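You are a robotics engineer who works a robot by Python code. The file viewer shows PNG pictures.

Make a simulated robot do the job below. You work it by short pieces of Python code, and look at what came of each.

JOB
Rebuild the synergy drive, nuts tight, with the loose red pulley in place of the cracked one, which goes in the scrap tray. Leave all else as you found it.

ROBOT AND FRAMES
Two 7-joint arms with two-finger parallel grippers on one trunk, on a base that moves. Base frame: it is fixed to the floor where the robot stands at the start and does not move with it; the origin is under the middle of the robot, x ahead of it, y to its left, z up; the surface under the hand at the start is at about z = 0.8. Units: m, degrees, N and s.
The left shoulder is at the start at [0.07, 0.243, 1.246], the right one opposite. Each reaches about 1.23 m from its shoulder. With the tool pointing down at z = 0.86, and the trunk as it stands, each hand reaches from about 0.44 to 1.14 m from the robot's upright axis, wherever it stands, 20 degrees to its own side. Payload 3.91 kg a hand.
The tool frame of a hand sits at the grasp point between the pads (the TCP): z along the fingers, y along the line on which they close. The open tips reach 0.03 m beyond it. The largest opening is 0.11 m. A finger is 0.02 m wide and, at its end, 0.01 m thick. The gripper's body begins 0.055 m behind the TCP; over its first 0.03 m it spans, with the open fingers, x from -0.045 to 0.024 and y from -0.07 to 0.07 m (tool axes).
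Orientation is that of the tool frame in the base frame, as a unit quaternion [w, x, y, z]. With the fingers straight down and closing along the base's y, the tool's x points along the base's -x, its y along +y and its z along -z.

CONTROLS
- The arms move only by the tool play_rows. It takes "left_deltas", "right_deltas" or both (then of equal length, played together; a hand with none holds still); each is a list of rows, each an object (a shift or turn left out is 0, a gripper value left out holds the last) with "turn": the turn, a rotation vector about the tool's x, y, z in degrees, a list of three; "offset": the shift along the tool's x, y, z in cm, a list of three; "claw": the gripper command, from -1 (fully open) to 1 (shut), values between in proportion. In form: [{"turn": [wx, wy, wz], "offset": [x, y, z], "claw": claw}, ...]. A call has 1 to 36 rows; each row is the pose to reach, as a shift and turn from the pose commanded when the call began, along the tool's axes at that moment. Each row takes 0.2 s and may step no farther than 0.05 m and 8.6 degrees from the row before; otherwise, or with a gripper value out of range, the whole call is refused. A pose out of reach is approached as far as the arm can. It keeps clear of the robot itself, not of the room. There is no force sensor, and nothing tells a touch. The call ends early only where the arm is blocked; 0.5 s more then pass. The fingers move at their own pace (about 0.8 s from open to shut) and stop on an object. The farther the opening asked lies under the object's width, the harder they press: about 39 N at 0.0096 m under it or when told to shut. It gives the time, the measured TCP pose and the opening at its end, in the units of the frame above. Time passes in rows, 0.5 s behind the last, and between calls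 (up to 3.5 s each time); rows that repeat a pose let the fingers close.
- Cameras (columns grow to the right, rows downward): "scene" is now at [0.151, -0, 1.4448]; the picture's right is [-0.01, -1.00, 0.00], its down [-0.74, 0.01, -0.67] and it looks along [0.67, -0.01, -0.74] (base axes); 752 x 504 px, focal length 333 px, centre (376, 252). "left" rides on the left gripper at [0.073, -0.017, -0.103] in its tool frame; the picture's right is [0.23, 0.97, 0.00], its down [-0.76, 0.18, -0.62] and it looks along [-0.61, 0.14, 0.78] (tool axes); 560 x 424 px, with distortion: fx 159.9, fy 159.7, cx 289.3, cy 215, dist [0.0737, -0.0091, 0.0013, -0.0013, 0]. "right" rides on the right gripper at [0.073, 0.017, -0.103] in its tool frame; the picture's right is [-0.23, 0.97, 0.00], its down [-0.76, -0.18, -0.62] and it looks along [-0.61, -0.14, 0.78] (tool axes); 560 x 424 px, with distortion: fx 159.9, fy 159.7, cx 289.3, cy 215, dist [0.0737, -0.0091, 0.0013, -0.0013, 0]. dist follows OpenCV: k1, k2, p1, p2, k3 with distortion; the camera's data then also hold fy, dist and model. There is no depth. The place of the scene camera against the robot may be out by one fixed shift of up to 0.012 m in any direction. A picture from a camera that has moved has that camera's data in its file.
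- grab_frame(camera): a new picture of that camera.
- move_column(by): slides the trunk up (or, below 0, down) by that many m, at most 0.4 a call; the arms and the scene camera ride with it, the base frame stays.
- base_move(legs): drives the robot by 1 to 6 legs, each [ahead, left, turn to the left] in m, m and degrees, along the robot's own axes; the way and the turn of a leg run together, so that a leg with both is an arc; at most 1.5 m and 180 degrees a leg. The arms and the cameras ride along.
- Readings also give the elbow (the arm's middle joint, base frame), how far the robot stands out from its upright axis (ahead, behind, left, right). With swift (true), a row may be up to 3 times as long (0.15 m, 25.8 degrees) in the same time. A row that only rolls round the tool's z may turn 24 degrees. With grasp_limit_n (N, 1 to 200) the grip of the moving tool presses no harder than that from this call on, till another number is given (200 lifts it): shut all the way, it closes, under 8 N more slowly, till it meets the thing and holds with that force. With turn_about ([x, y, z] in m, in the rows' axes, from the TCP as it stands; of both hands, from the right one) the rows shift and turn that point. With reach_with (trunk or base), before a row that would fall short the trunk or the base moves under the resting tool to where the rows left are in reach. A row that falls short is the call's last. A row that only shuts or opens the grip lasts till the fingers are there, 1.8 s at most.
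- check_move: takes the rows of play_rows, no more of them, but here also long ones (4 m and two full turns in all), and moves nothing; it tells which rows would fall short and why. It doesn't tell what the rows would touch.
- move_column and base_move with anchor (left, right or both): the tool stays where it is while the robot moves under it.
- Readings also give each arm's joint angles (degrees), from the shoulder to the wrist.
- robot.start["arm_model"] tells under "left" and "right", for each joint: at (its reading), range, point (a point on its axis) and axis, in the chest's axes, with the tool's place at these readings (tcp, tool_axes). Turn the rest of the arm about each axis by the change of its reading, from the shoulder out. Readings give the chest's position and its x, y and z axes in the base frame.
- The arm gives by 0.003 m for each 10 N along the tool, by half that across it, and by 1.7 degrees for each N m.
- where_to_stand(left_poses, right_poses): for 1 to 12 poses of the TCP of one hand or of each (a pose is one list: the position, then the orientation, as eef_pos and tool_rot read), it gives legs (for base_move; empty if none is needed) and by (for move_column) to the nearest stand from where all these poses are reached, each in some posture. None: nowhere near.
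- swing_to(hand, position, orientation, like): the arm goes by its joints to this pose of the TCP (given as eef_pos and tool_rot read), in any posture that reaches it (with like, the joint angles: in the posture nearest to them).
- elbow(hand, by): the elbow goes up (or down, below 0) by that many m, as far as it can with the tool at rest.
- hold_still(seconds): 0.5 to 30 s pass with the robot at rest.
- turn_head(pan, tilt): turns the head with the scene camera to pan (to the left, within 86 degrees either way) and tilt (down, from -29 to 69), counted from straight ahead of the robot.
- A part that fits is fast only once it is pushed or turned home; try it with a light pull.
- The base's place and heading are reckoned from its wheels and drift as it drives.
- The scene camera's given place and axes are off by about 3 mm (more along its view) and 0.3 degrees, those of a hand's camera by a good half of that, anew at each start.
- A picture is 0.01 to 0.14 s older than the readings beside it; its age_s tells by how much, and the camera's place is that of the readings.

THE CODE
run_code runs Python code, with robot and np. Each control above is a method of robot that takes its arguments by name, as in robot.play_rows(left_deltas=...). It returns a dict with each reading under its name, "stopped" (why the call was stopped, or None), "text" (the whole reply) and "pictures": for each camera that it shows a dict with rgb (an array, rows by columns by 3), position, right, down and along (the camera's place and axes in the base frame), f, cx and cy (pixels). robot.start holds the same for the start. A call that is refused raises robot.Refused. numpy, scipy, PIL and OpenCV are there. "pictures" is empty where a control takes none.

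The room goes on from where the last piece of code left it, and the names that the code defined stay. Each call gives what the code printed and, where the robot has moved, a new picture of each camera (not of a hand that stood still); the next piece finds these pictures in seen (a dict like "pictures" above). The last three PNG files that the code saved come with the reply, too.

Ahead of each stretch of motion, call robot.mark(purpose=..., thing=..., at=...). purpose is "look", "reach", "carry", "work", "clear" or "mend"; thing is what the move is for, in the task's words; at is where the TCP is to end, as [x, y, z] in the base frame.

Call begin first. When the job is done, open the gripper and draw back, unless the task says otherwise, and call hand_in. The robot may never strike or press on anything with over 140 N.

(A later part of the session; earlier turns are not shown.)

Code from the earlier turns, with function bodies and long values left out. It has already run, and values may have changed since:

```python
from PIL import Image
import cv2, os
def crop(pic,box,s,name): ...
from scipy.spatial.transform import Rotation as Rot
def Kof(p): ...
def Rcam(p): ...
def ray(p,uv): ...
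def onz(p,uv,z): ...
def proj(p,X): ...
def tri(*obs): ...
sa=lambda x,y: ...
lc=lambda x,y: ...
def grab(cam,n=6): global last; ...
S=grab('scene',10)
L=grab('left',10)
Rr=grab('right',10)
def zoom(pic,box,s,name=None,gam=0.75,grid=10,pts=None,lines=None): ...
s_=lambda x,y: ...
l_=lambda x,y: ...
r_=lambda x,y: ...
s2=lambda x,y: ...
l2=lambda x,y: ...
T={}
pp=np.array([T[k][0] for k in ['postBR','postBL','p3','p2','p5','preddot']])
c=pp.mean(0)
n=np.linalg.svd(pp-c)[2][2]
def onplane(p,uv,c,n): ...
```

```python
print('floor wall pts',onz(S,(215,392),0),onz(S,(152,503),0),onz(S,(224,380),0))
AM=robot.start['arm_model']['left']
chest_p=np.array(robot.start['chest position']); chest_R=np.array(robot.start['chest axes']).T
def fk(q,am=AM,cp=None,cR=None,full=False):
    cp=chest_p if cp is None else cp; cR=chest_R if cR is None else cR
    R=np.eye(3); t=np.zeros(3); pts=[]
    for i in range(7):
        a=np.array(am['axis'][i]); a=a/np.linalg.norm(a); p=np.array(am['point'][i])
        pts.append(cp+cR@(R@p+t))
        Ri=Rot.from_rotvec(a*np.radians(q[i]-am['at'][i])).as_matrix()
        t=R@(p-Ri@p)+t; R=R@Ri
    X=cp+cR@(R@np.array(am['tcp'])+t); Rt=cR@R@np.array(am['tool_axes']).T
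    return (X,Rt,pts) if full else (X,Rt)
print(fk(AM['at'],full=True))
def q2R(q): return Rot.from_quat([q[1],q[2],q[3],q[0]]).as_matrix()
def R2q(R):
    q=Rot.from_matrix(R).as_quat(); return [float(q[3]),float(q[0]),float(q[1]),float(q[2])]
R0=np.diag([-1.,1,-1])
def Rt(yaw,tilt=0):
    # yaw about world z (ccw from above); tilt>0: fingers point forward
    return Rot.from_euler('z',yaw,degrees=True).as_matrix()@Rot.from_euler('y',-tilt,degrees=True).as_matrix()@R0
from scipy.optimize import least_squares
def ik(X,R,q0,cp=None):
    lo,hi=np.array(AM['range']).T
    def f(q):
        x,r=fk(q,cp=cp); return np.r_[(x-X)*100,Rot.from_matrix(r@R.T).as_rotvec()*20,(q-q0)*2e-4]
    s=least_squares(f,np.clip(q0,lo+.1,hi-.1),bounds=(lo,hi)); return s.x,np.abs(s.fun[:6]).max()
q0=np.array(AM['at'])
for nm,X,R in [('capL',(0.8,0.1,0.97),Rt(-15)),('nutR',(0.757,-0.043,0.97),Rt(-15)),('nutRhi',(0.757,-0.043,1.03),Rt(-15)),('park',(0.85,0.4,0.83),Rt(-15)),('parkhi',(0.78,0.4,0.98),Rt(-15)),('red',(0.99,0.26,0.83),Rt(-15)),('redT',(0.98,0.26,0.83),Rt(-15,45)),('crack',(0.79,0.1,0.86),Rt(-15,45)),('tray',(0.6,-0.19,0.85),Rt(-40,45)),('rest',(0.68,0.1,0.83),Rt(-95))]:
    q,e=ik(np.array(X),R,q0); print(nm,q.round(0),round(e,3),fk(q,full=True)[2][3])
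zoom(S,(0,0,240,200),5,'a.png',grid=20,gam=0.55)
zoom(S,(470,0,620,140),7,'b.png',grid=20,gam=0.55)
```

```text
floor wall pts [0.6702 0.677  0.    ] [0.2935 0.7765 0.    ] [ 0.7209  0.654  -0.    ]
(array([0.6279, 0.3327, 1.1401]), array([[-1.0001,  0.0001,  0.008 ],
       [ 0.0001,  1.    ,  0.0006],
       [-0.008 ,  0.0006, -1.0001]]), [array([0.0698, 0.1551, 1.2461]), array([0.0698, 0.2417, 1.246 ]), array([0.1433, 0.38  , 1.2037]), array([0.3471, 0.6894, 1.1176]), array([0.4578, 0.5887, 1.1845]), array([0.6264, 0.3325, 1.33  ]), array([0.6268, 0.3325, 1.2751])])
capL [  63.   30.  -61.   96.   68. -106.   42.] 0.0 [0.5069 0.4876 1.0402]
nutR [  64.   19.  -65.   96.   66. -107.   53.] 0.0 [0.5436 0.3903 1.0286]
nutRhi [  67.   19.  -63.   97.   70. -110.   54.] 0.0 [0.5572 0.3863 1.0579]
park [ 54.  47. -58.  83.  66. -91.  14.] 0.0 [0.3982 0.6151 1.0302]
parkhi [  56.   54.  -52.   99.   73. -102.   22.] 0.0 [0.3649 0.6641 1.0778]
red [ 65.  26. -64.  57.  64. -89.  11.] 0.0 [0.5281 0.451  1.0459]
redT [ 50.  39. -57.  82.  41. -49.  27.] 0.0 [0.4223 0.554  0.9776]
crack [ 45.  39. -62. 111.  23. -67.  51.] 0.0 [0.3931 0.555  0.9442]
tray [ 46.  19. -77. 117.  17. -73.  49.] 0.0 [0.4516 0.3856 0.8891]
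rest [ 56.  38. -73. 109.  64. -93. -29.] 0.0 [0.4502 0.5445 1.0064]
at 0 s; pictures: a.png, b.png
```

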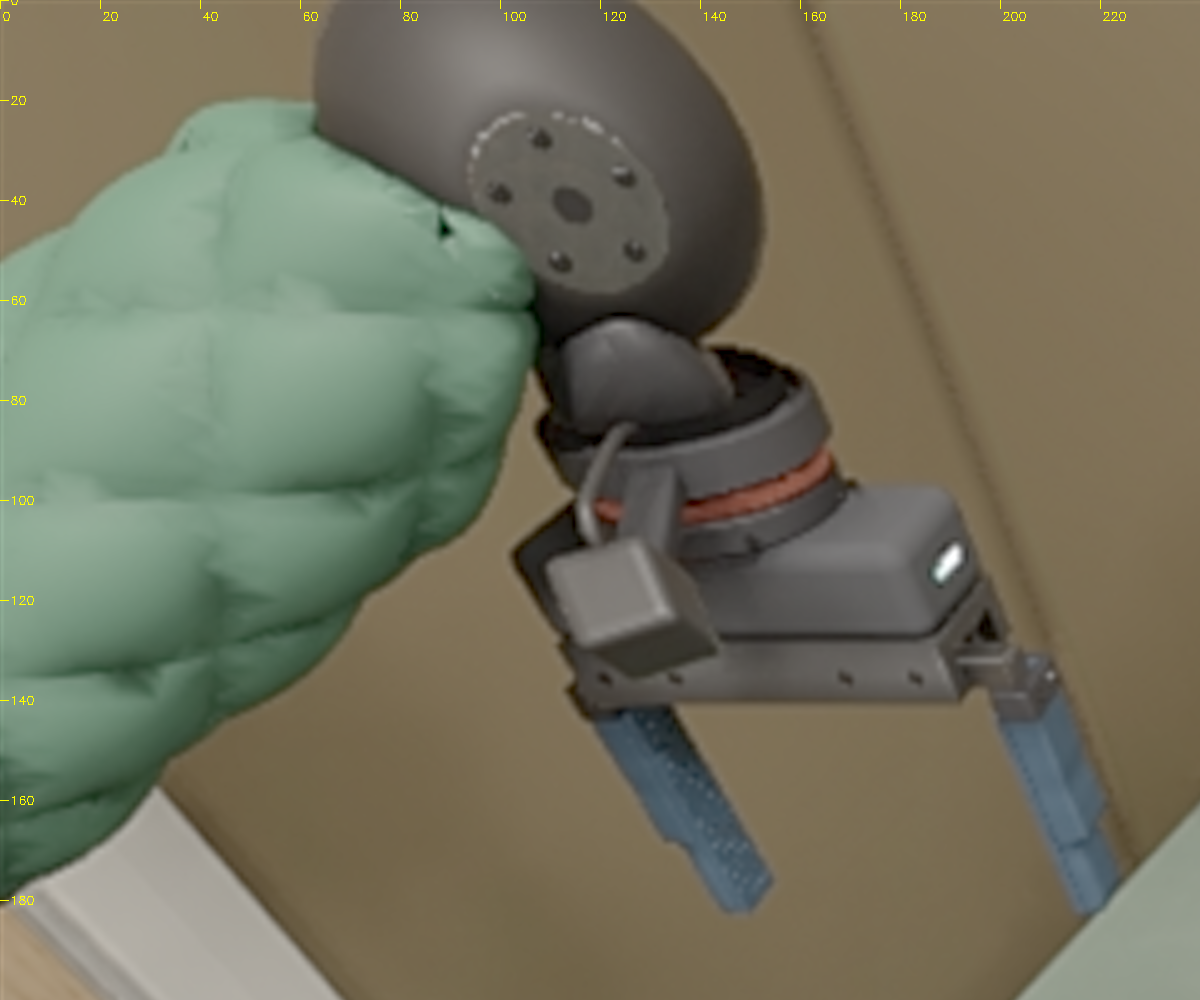

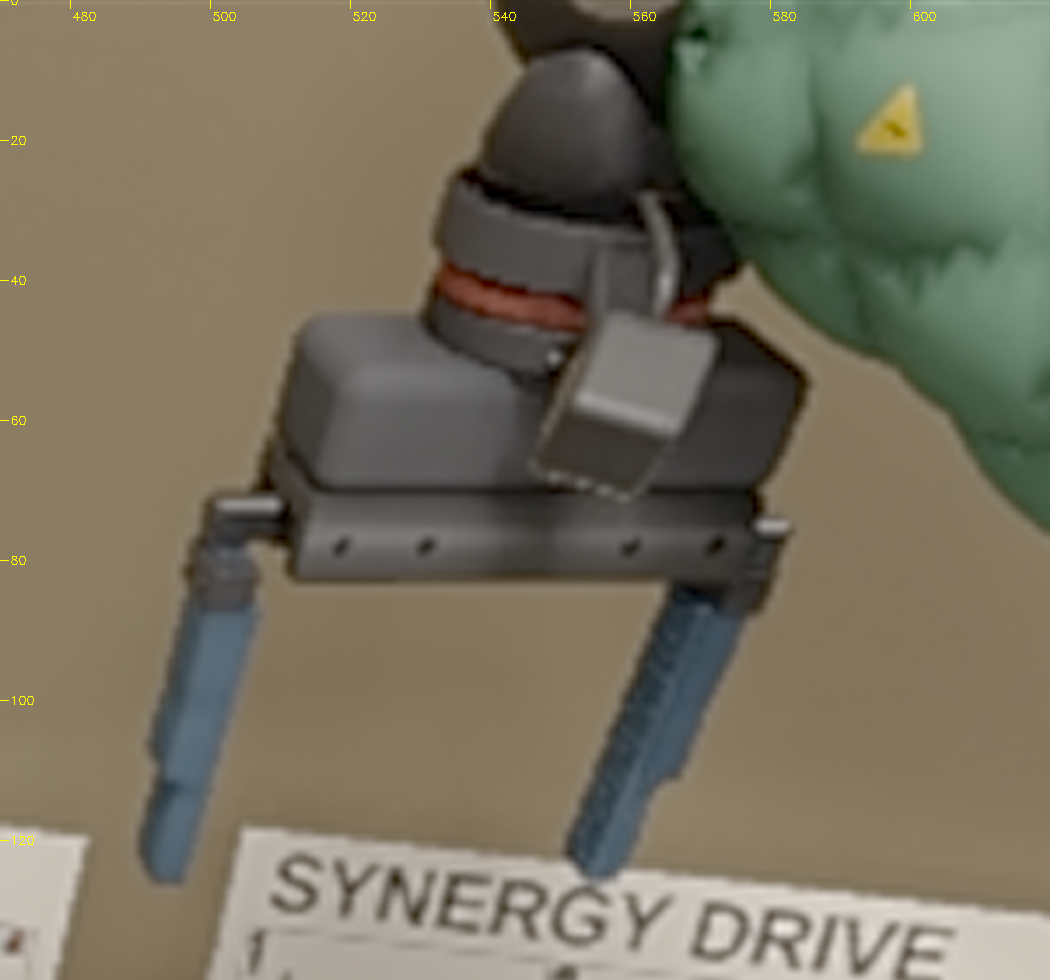

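```python
print('handle',tri((S,(3,228)),(L,(545,183))),tri((S,(30,249)),(L,(508,175))))
st=robot.start
Xt=np.array(st['left_eef_pos']); Rt0=q2R(st['left_tool_rot'])
print(st['left_eef_pos'],st['left_tool_rot'],L['position'], Rt0.T@(L['position']-Xt), Rt0.T@Rcam(L))
def fingerlines(X,R,w):
    ls=[]
    for s in (-1,1):
        y=s*w/2
        ls.append(X+np.array([[.01,y,z] for z in np.linspace(-.04,.03,8)]+[[-.01,y,z] for z in np.linspace(.03,-.04,8)])@R.T)
    return ls
zoom(L,(160,150,250,240),11,'a.png',lines=fingerlines(Xt,Rt0,0.11),gam=0.6)
zoom(L,(330,180,420,270),11,'b.png',lines=fingerlines(Xt,Rt0,0.11),gam=0.6)
zoom(S,(100,120,240,200),9,'c.png',lines=fingerlines(Xt,Rt0,0.11),gam=0.6)
```

```text
handle (array([0.6001, 0.6779, 1.0233]), [0.0, 0.0]) (array([0.6081, 0.6888, 0.9656]), [0.0089, 0.0089])
[0.6382, 0.3348, 1.1329] [-0.001, 0.0, 1.0, 0.001] [0.5669 0.3177 1.2372] [ 0.0715 -0.0169 -0.1042] [[ 0.2277 -0.7601 -0.6086]
 [ 0.9737  0.1801  0.1393]
 [ 0.0037 -0.6243  0.7812]]
at 0 s; pictures: a.png, b.png, c.png
```

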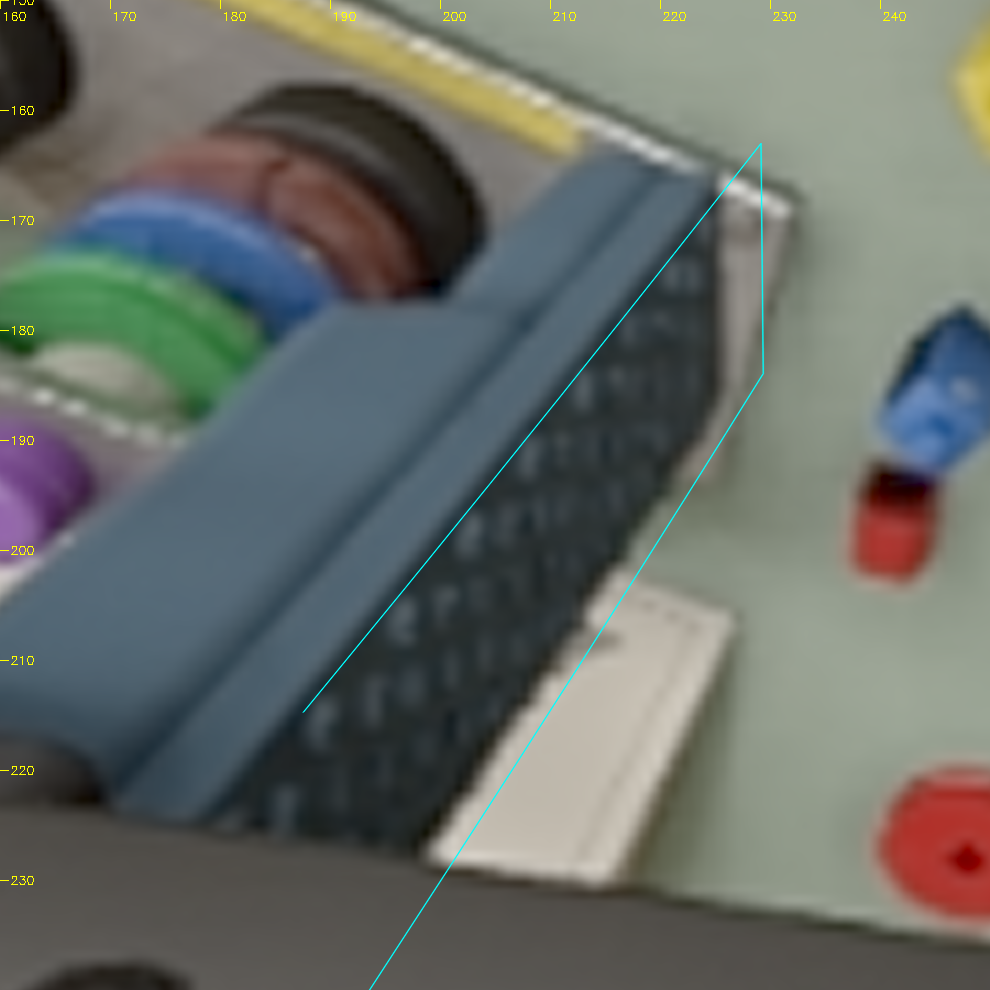

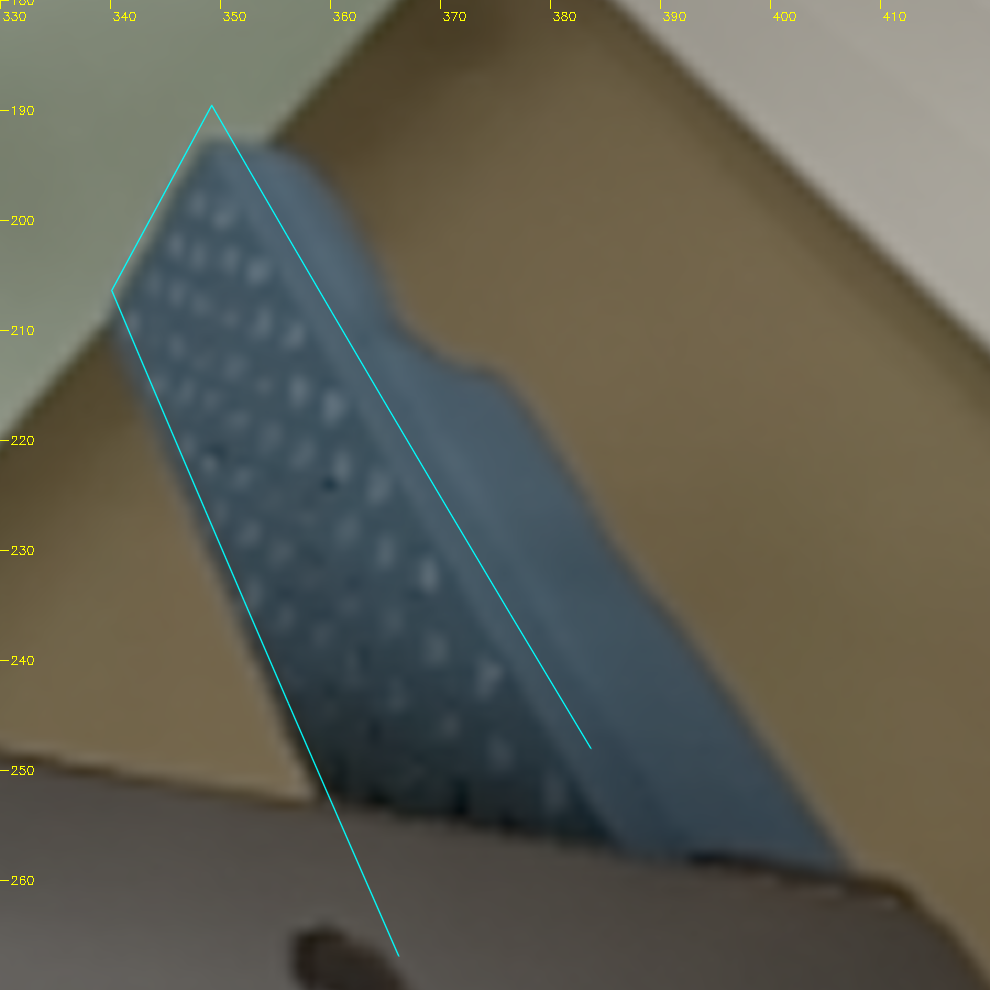

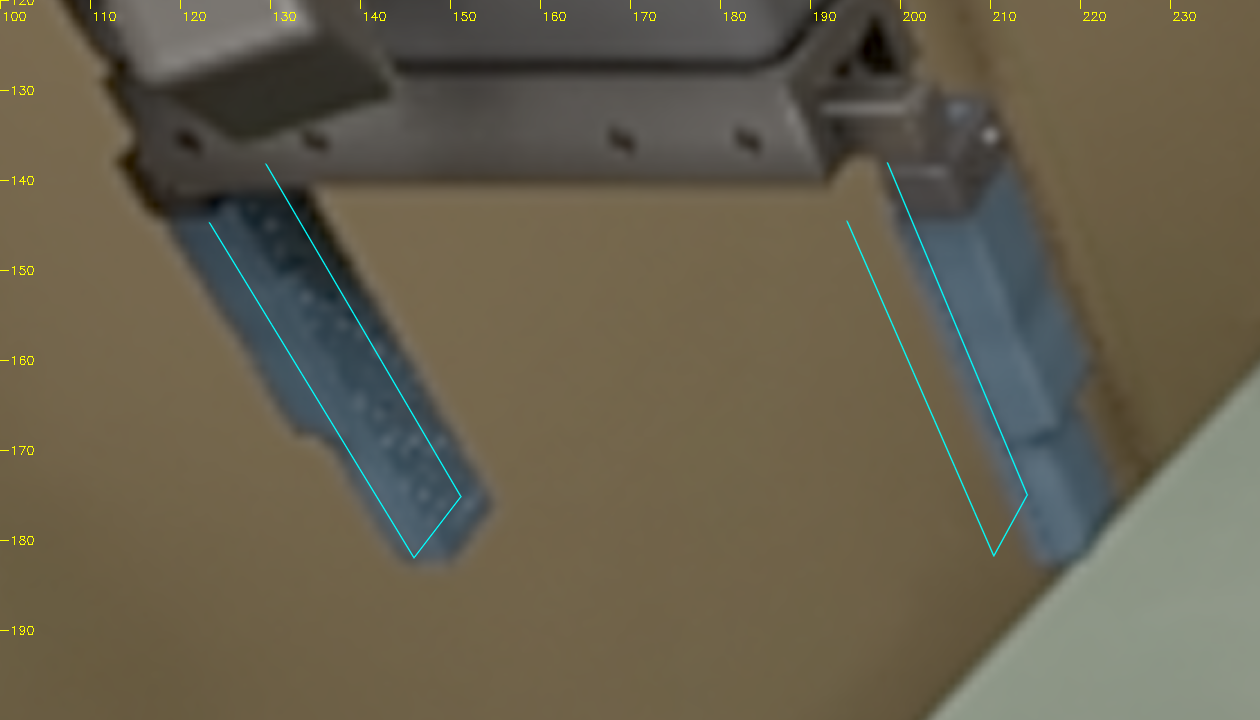

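```python
S0,L0,R0pic=S,L,Rr
robot.mark(purpose='reach',thing='synergy drive',at=[0.598,0.185,1.133])
r=robot.base_move(legs=[[-0.04,-0.15,0]])
print(r['text'])
S1=grab('scene',8);L1=grab('left',8);R1=grab('right',6)
st=r
Xt=np.array(st['left_eef_pos']); Rt0=q2R(st['left_tool_rot'])
print(Rt0.T@(L1['position']-Xt), Rt0.T@Rcam(L1))
zoom(L1,(100,60,340,260),5.5,'a.png',grid=20)
zoom(S1,(210,140,360,270),8,'b.png')
```

```text
time: 1.9
left_eef_pos: [0.5991, 0.1843, 1.1339]
left_tool_rot: [-0.001, 0.0, 1.0, 0.001]
left_gripper_width: 0.1101
left_joint angles: [60.1, 58.5, -43.0, 122.0, 87.1, -115.2, 56.5]
left_elbow: [0.3088, 0.5427, 1.1189]
right_eef_pos: [0.743, -0.439, 1.161]
right_tool_rot: [-0.001, 0.0, 1.0, 0.0]
right_gripper_width: 0.11
right_joint angles: [72.9, 46.7, -54.1, 102.4, -97.6, 114.7, -129.8]
right_elbow: [0.414, -0.7668, 1.1526]
trunk travel left (down, up): [-0.691, 0.249]
robot x, y, heading: [-0.0399, -0.1497, 0.0]
stands out: [0.848, 0.27, 0.788, 0.715]
chest position: [-0.0283, -0.1522, 1.2454]
chest axes: [[1.0, 0.0002, -0.0089], [-0.0002, 1.0, 0.0004], [0.0089, -0.0004, 1.0]]
head pan, tilt: [-0.5, 47.1]
[ 0.0721 -0.0176 -0.1045] [[ 0.2274 -0.7609 -0.6077]
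 [ 0.9738  0.1776  0.1421]
 [-0.0002 -0.6241  0.7814]]
at 2 s; pictures: scene, right, left, a.png, b.png
```

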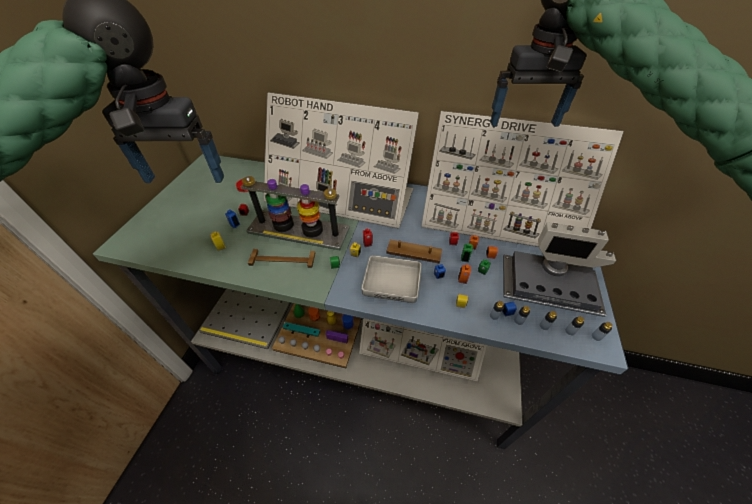

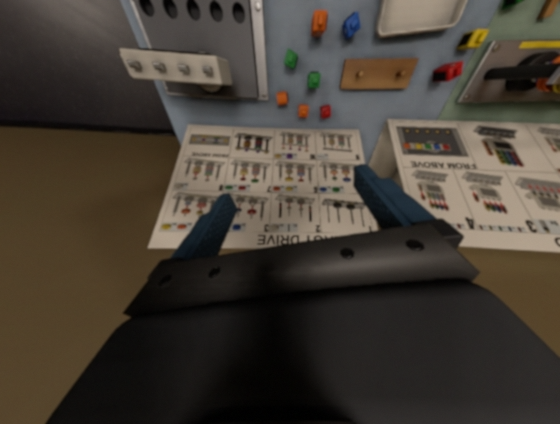

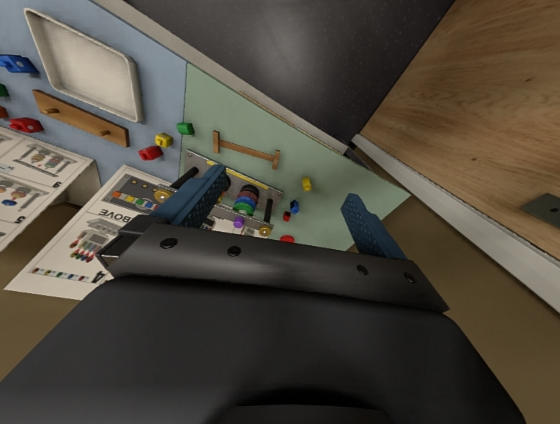

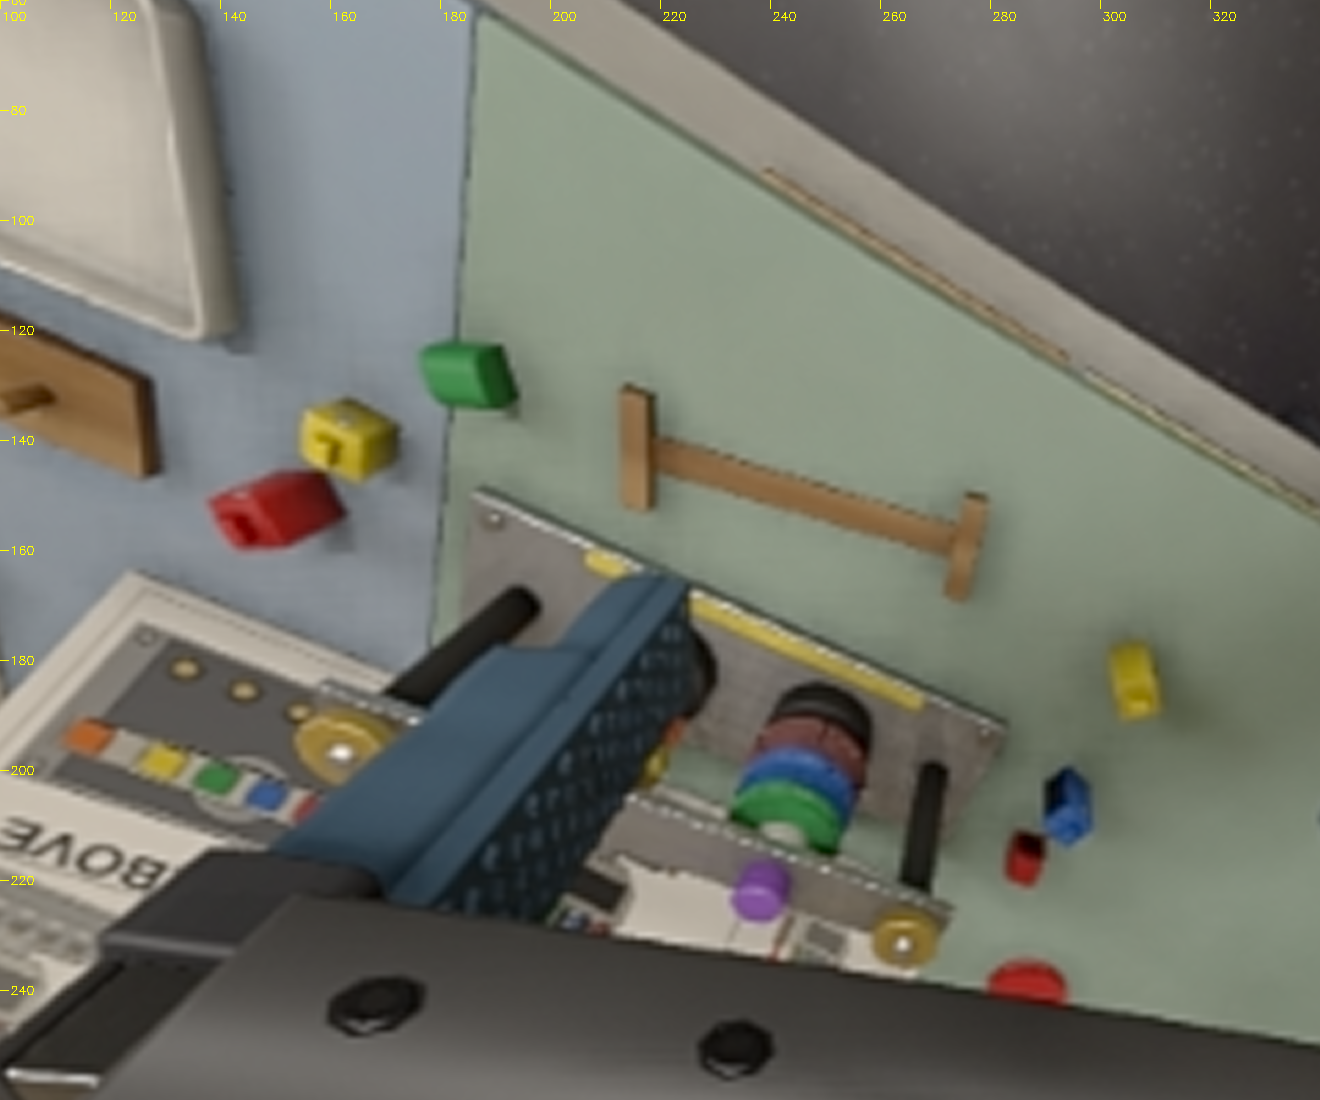

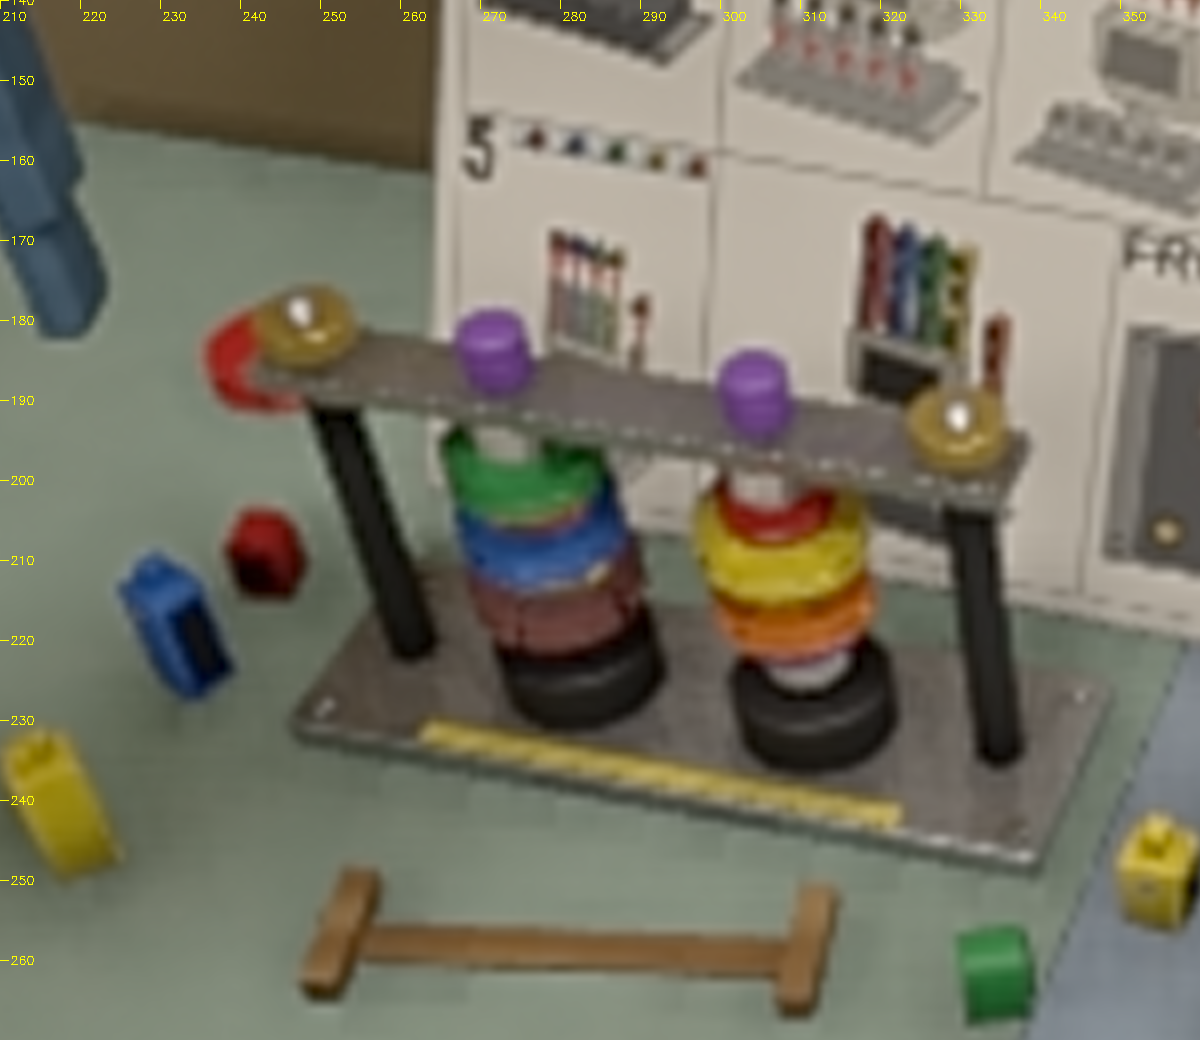

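```python
from scipy.spatial.transform import Slerp
class G: pass
g=G(); g.X=np.array([0.5987,0.1845,1.1334]); g.R=R0.copy(); g.w=0.11; g.log=[]
w2c=lambda w: float(np.clip(1-w/0.055,-1,1))
def WP(X=None,R=None,w=None,v=0.22,r=0.0): return dict(X=None if X is None else np.array(X,float),R=R,w=w,v=v,r=r)
def plan(wps,acc=0.7,wrot=38):
    Xs=[g.X];Rs=[g.R];ws=[g.w];vs=[];rs=[0]
    for p in wps:
        Xs.append(Xs[-1] if p['X'] is None else p['X']); Rs.append(Rs[-1] if p['R'] is None else p['R']); ws.append(ws[-1] if p['w'] is None else p['w']); vs.append(p['v']); rs.append(p['r'])
    n=len(wps); N=200
    t=np.linspace(0,n,n*N+1); Xs=np.array(Xs)
    P=np.stack([np.interp(t,range(n+1),Xs[:,k]) for k in range(3)],1)
    Ls=np.linalg.norm(np.diff(Xs,axis=0),axis=1)
    for i in range(1,n):
        if rs[i]>0 and min(Ls[i-1],Ls[i])>1e-5:
            a=min(rs[i]/Ls[i-1],.5); b=min(rs[i]/Ls[i],.5)
            A=Xs[i]+(Xs[i-1]-Xs[i])*a; B=Xs[i]+(Xs[i+1]-Xs[i])*b
            m=(t>=i-a)&(t<=i+b); s=np.where(t[m]<i,.5*(t[m]-i+a)/a,.5+.5*(t[m]-i)/b)[:,None]
            P[m]=(1-s)**2*A+2*s*(1-s)*Xs[i]+s*s*B
    sl=Slerp(range(n+1),Rot.from_matrix(np.array(Rs))); RR=sl(t)
    dl=np.linalg.norm(np.diff(P,axis=0),axis=1); da=np.degrees((RR[1:]*RR[:-1].inv()).magnitude())
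    vm=np.array(vs)[np.minimum((t[:-1]+1e-9).astype(int),n-1)]
    ds=np.maximum(np.maximum(dl,da/wrot*vm),1e-7)
    v=np.r_[0.0,np.minimum(vm[1:],vm[:-1]),0.0]
    for i in range(1,len(v)): v[i]=min(v[i],np.sqrt(v[i-1]**2+2*acc*ds[i-1]))
    for i in range(len(v)-2,-1,-1): v[i]=min(v[i],np.sqrt(v[i+1]**2+2*acc*ds[i]))
    tt=np.r_[0,np.cumsum(2*ds/np.maximum(v[1:]+v[:-1],1e-6))]
    k=max(1,int(np.ceil(tt[-1]/0.2-0.05))); ts=np.interp(np.linspace(0,tt[-1],k+1)[1:],tt,t)
    return [(np.array([np.interp(s,t,P[:,j]) for j in range(3)]),sl(s).as_matrix(),float(np.interp(s,range(n+1),ws))) for s in ts]
def torows(poses):
    return [dict(offset=[float(a) for a in g.R.T@(X-g.X)*100],turn=[float(a) for a in Rot.from_matrix(g.R.T@R).as_rotvec(degrees=True)],claw=w2c(w)) for X,R,w in poses]
def play(poses,quiet=False,**kw):
    for i in range(0,len(poses),36):
        ps=poses[i:i+36]
        r=robot.play_rows(left_deltas=torows(ps),**kw)
        g.r=r
        if r['stopped']:
            print('STOPPED',r['stopped']); print(r['text']); g.pend=ps; raise RuntimeError('stopped')
        g.X,g.R,g.w=ps[-1]
    report(quiet); return r
def report(quiet=False):
    r=g.r; X=np.array(r['left_eef_pos']); R=q2R(r['left_tool_rot'])
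    g.log.append((g.X.copy(),g.R.copy(),X,R,r['left_gripper_width']))
    if not quiet: print('t',r['time'],'cmd',g.X,'err mm',((X-g.X)*1000).round(1),'rot',Rot.from_matrix(R@g.R.T).as_rotvec(degrees=True).round(2),'w',r['left_gripper_width'],'q',r['left_joint angles'])
def go(*wps,quiet=False,**kw): return play(plan(wps),quiet=quiet,**kw)
def grip(w,n=1,**kw): return play([(g.X,g.R,w)]*n,**kw)
CAM_T=np.array([0.072,-0.0172,-0.1042]); 
views={}
def look(name,n=5):
    p=grab('left',n); p['Xc']=g.X.copy(); p['Rc']=g.R.copy(); p['Xm']=np.array(g.r['left_eef_pos']); p['Rm']=q2R(g.r['left_tool_rot']); p['w']=g.r['left_gripper_width']; p['q']=g.r['left_joint angles']
    views[name]=p; print(name,'cam in cmd tool',g.R.T@(p['position']-g.X)*1000,'in meas tool',p['Rm'].T@(p['position']-p['Xm'])*1000); return p
YAW=-15.0
robot.mark(purpose='reach',thing='left purple cap',at=[0.798,0.101,0.97])
go(WP((0.735,0.118,1.06),Rt(YAW),0.07))
V=look('v1')
print(g.r['text'])
zoom(V,(100,60,400,260),4.5,'a.png',grid=20)
```

```text
t 4.2 cmd [0.735 0.118 1.06 ] err mm [-1.3  0.3  1.8] rot [0.37 0.18 0.41] w 0.0698 q [72.4, 49.1, -65.1, 105.1, 81.2, -103.8, 37.7]
v1 cam in cmd tool [  71.7701  -17.6778 -105.7   ] in meas tool [  71.0516  -16.5632 -103.6568]
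time: 4.2
left_eef_pos: [0.7337, 0.1183, 1.0618]
left_tool_rot: [-0.002, 0.127, 0.992, 0.003]
left_gripper_width: 0.0698
left_joint angles: [72.4, 49.1, -65.1, 105.1, 81.2, -103.8, 37.7]
left_elbow: [0.3952, 0.4802, 1.1463]
right_eef_pos: [0.742, -0.4387, 1.161]
right_tool_rot: [-0.001, 0.0, 1.0, -0.001]
right_gripper_width: 0.11
right_joint angles: [72.9, 46.8, -54.0, 102.6, -97.5, 114.8, -129.7]
right_elbow: [0.4104, -0.7635, 1.1508]
left joints allow a turn about the tool's z of: [210.0, -130.0]
trunk travel left (down, up): [-0.691, 0.249]
robot x, y, heading: [-0.0398, -0.1493, 0.0]
stands out: [0.848, 0.27, 0.724, 0.715]
chest position: [-0.0255, -0.1491, 1.2455]
chest axes: [[0.9999, 0.0007, -0.0101], [-0.0007, 1.0, 0.0], [0.0101, 0.0, 0.9999]]
head pan, tilt: [-0.5, 47.1]
at 4 s; pictures: scene, left, a.png
```

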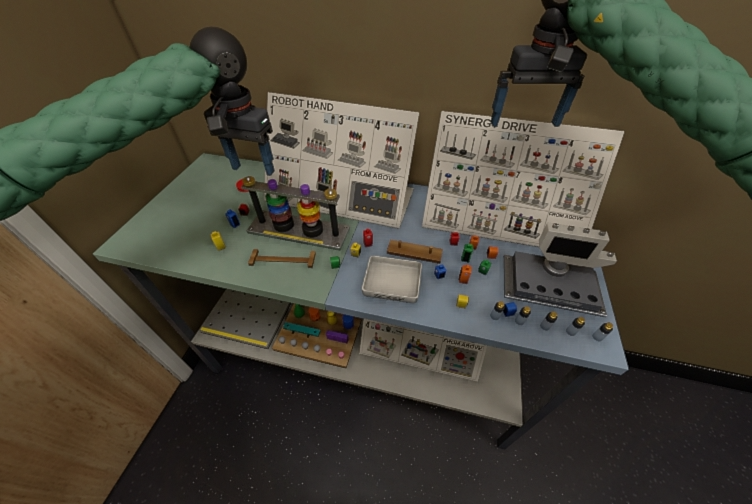

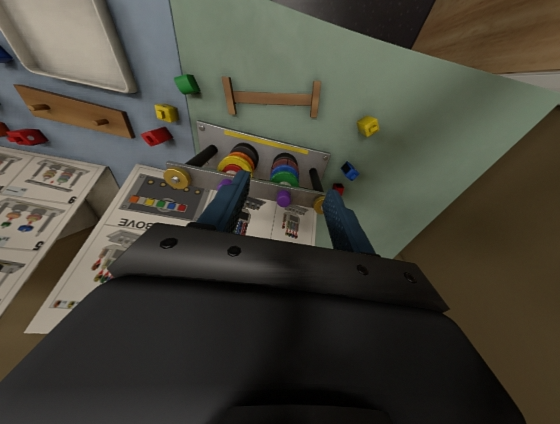

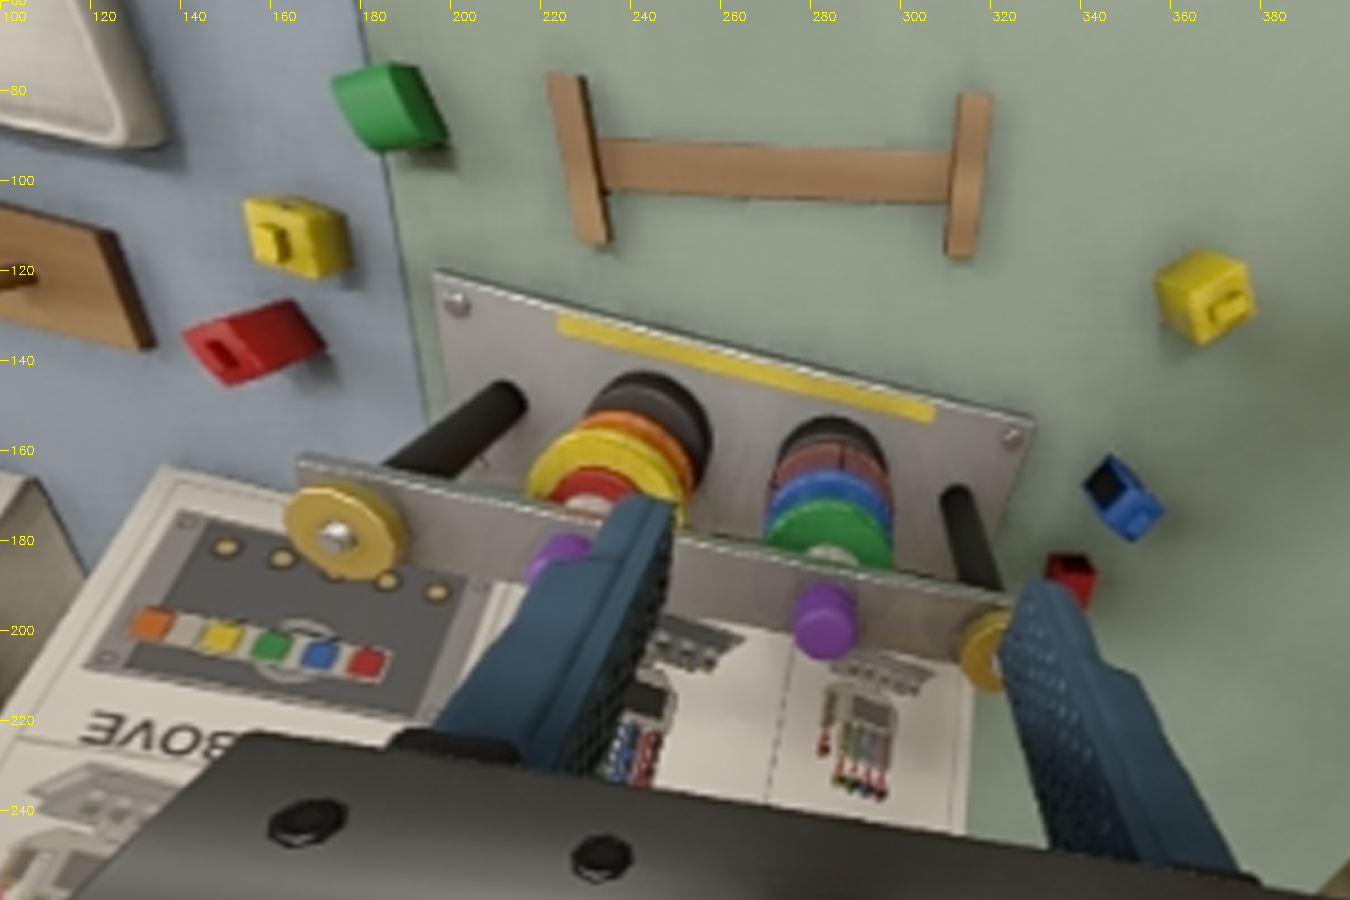

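```python
v_=lambda x,y:(100+x/4.5,60+y/4.5)
l1=lambda x,y:(100+x/5.5,60+y/5.5)
s1=lambda x,y:(210+x/8,140+y/8)
V1=views['v1']
O={'nutR':[(V1,v_(337,539)),(L1,l1(341,752)),(S1,s1(958,415)),(L0,l2(150,344))],
'capL':[(V1,v_(826,634)),(L1,l1(759,899)),(S1,s1(491,335)),(L0,l2(822,568))],
'screwFR':[(V1,v_(456,303)),(L1,l1(492,518)),(S1,s1(1022,836)),(L0,l2(518,97))],
'screwFL':[(V1,v_(1012,437)),(L1,l1(986,738)),(S1,s1(324,708)),(L0,l2(1247,420))],
}
for k,o in O.items(): print(k,tri(o[0],o[1]),tri(o[0],o[2]),tri(o[0],o[3]),tri(*o))
print('nutL',tri((L1,l1(903,944)),(S1,s1(300,310))))
print('plateFR',tri((V1,v_(299,458)),(L1,l1(320,685))))
zoom(V1,(255,145,345,220),13,'a.png')
zoom(V1,(155,135,265,205),12,'b.png')
```

```text
nutR (array([ 0.7621, -0.0428,  0.9506]), [0.0004, 0.0004]) (array([ 0.7633, -0.0453,  0.9472]), [0.0006, 0.0006]) (array([ 0.7585, -0.0386,  0.9571]), [0.0007, 0.0007]) (array([ 0.7624, -0.0449,  0.9492]), [0.0008, 0.0016, 0.0016, 0.0024])
capL (array([0.7986, 0.1075, 0.9551]), [0.0003, 0.0003]) (array([0.8067, 0.1063, 0.9445]), [0.0012, 0.0012]) (array([0.7925, 0.1078, 0.9613]), [0.0019, 0.0019]) (array([0.7988, 0.1047, 0.9528]), [0.0032, 0.0026, 0.003, 0.0034])
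screwFR (array([ 0.7207, -0.0466,  0.8143]), [0.0004, 0.0004]) (array([ 0.7236, -0.0538,  0.8023]), [0.0013, 0.0013]) (array([ 0.7199, -0.0463,  0.8164]), [0.0006, 0.0006]) (array([ 0.7235, -0.0534,  0.8045]), [0.0019, 0.0028, 0.0016, 0.0027])
screwFL (array([0.7805, 0.1949, 0.8178]), [0.0008, 0.0008]) (array([0.786 , 0.1946, 0.8039]), [0.0029, 0.0029]) (array([0.7811, 0.1949, 0.8137]), [0.0004, 0.0004]) (array([0.7852, 0.1942, 0.8066]), [0.0027, 0.0031, 0.0033, 0.0017])
nutL (array([0.8247, 0.1703, 0.9424]), [0.0002, 0.0002])
plateFR (array([ 0.7402, -0.0487,  0.9416]), [0.0002, 0.0002])
at 4 s; pictures: a.png, b.png
```

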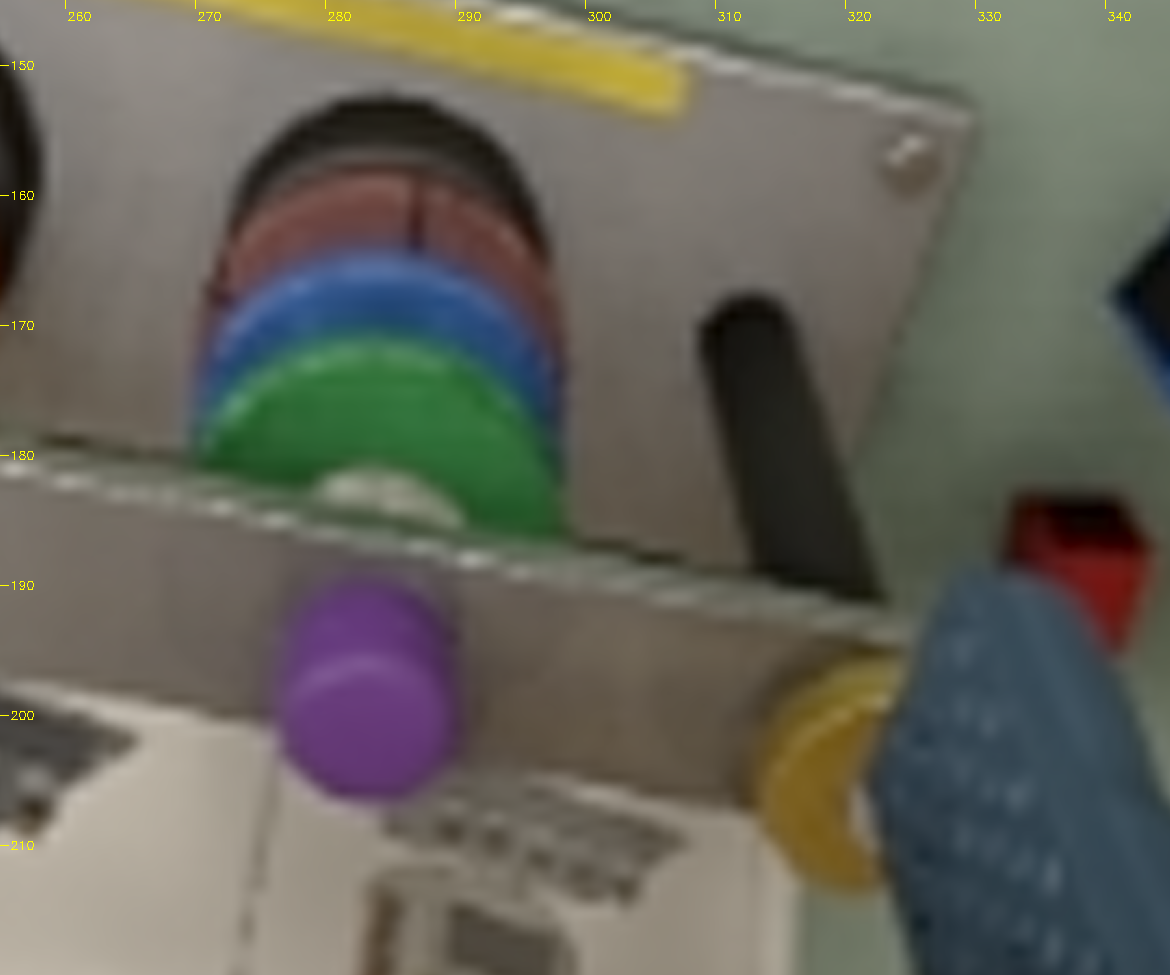

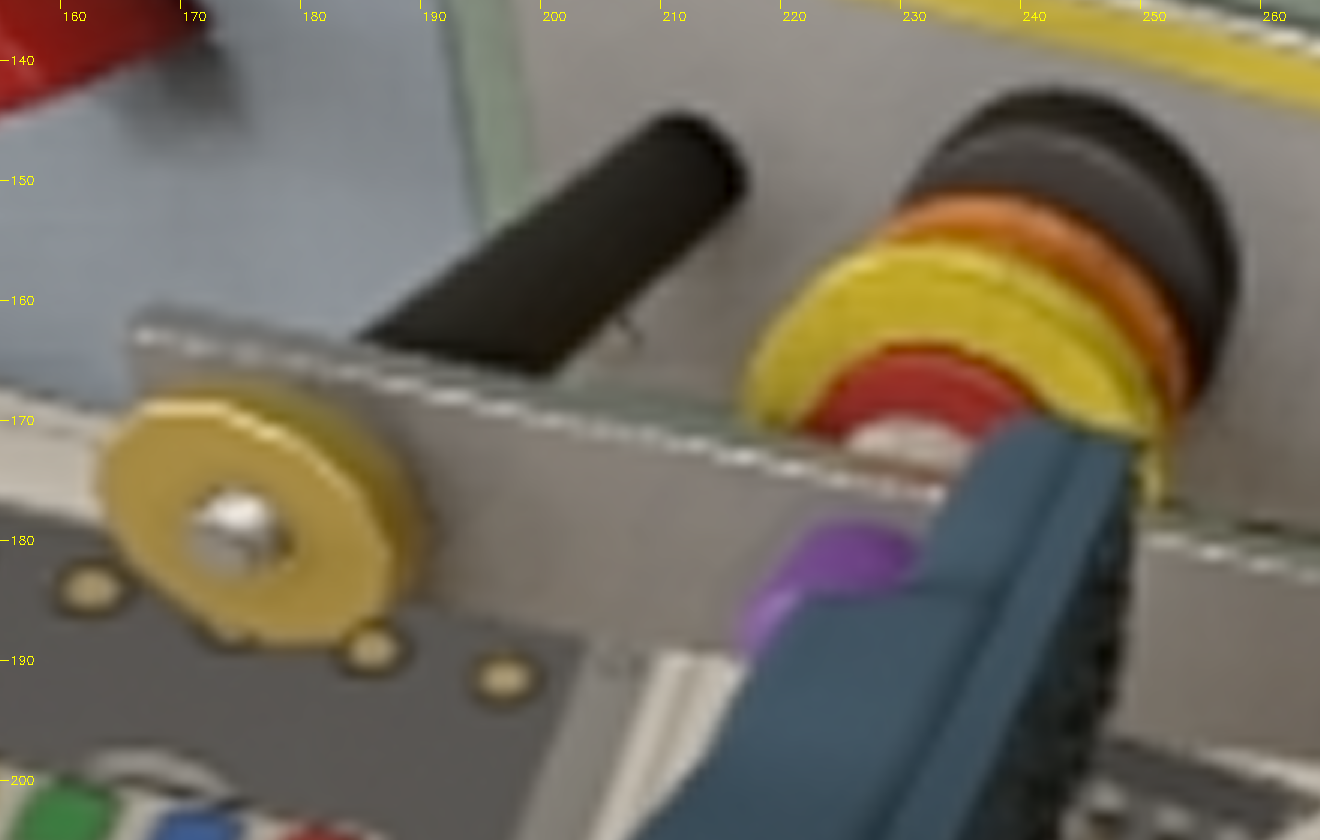

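```python
go(WP((0.800,0.107,1.003),Rt(YAW),0.044))
V2=look('v2')
zoom(V2,(110,50,410,250),4.5,'a.png',grid=20)
zoom(V2,(240,120,340,210),11,'b.png',lines=fingerlines(V2['Xm'],V2['Rm'],V2['w']))
```

```text
t 5.5 cmd [0.8   0.107 1.003] err mm [-3.1 -0.2  2. ] rot [ 0.1  -0.13 -0.06] w 0.0437 q [70.6, 44.0, -67.0, 95.3, 76.3, -99.8, 32.1]
v2 cam in cmd tool [  74.0505  -17.6677 -105.    ] in meas tool [  70.9128  -16.5158 -103.1596]
at 5 s; pictures: scene, left, a.png, b.png
```

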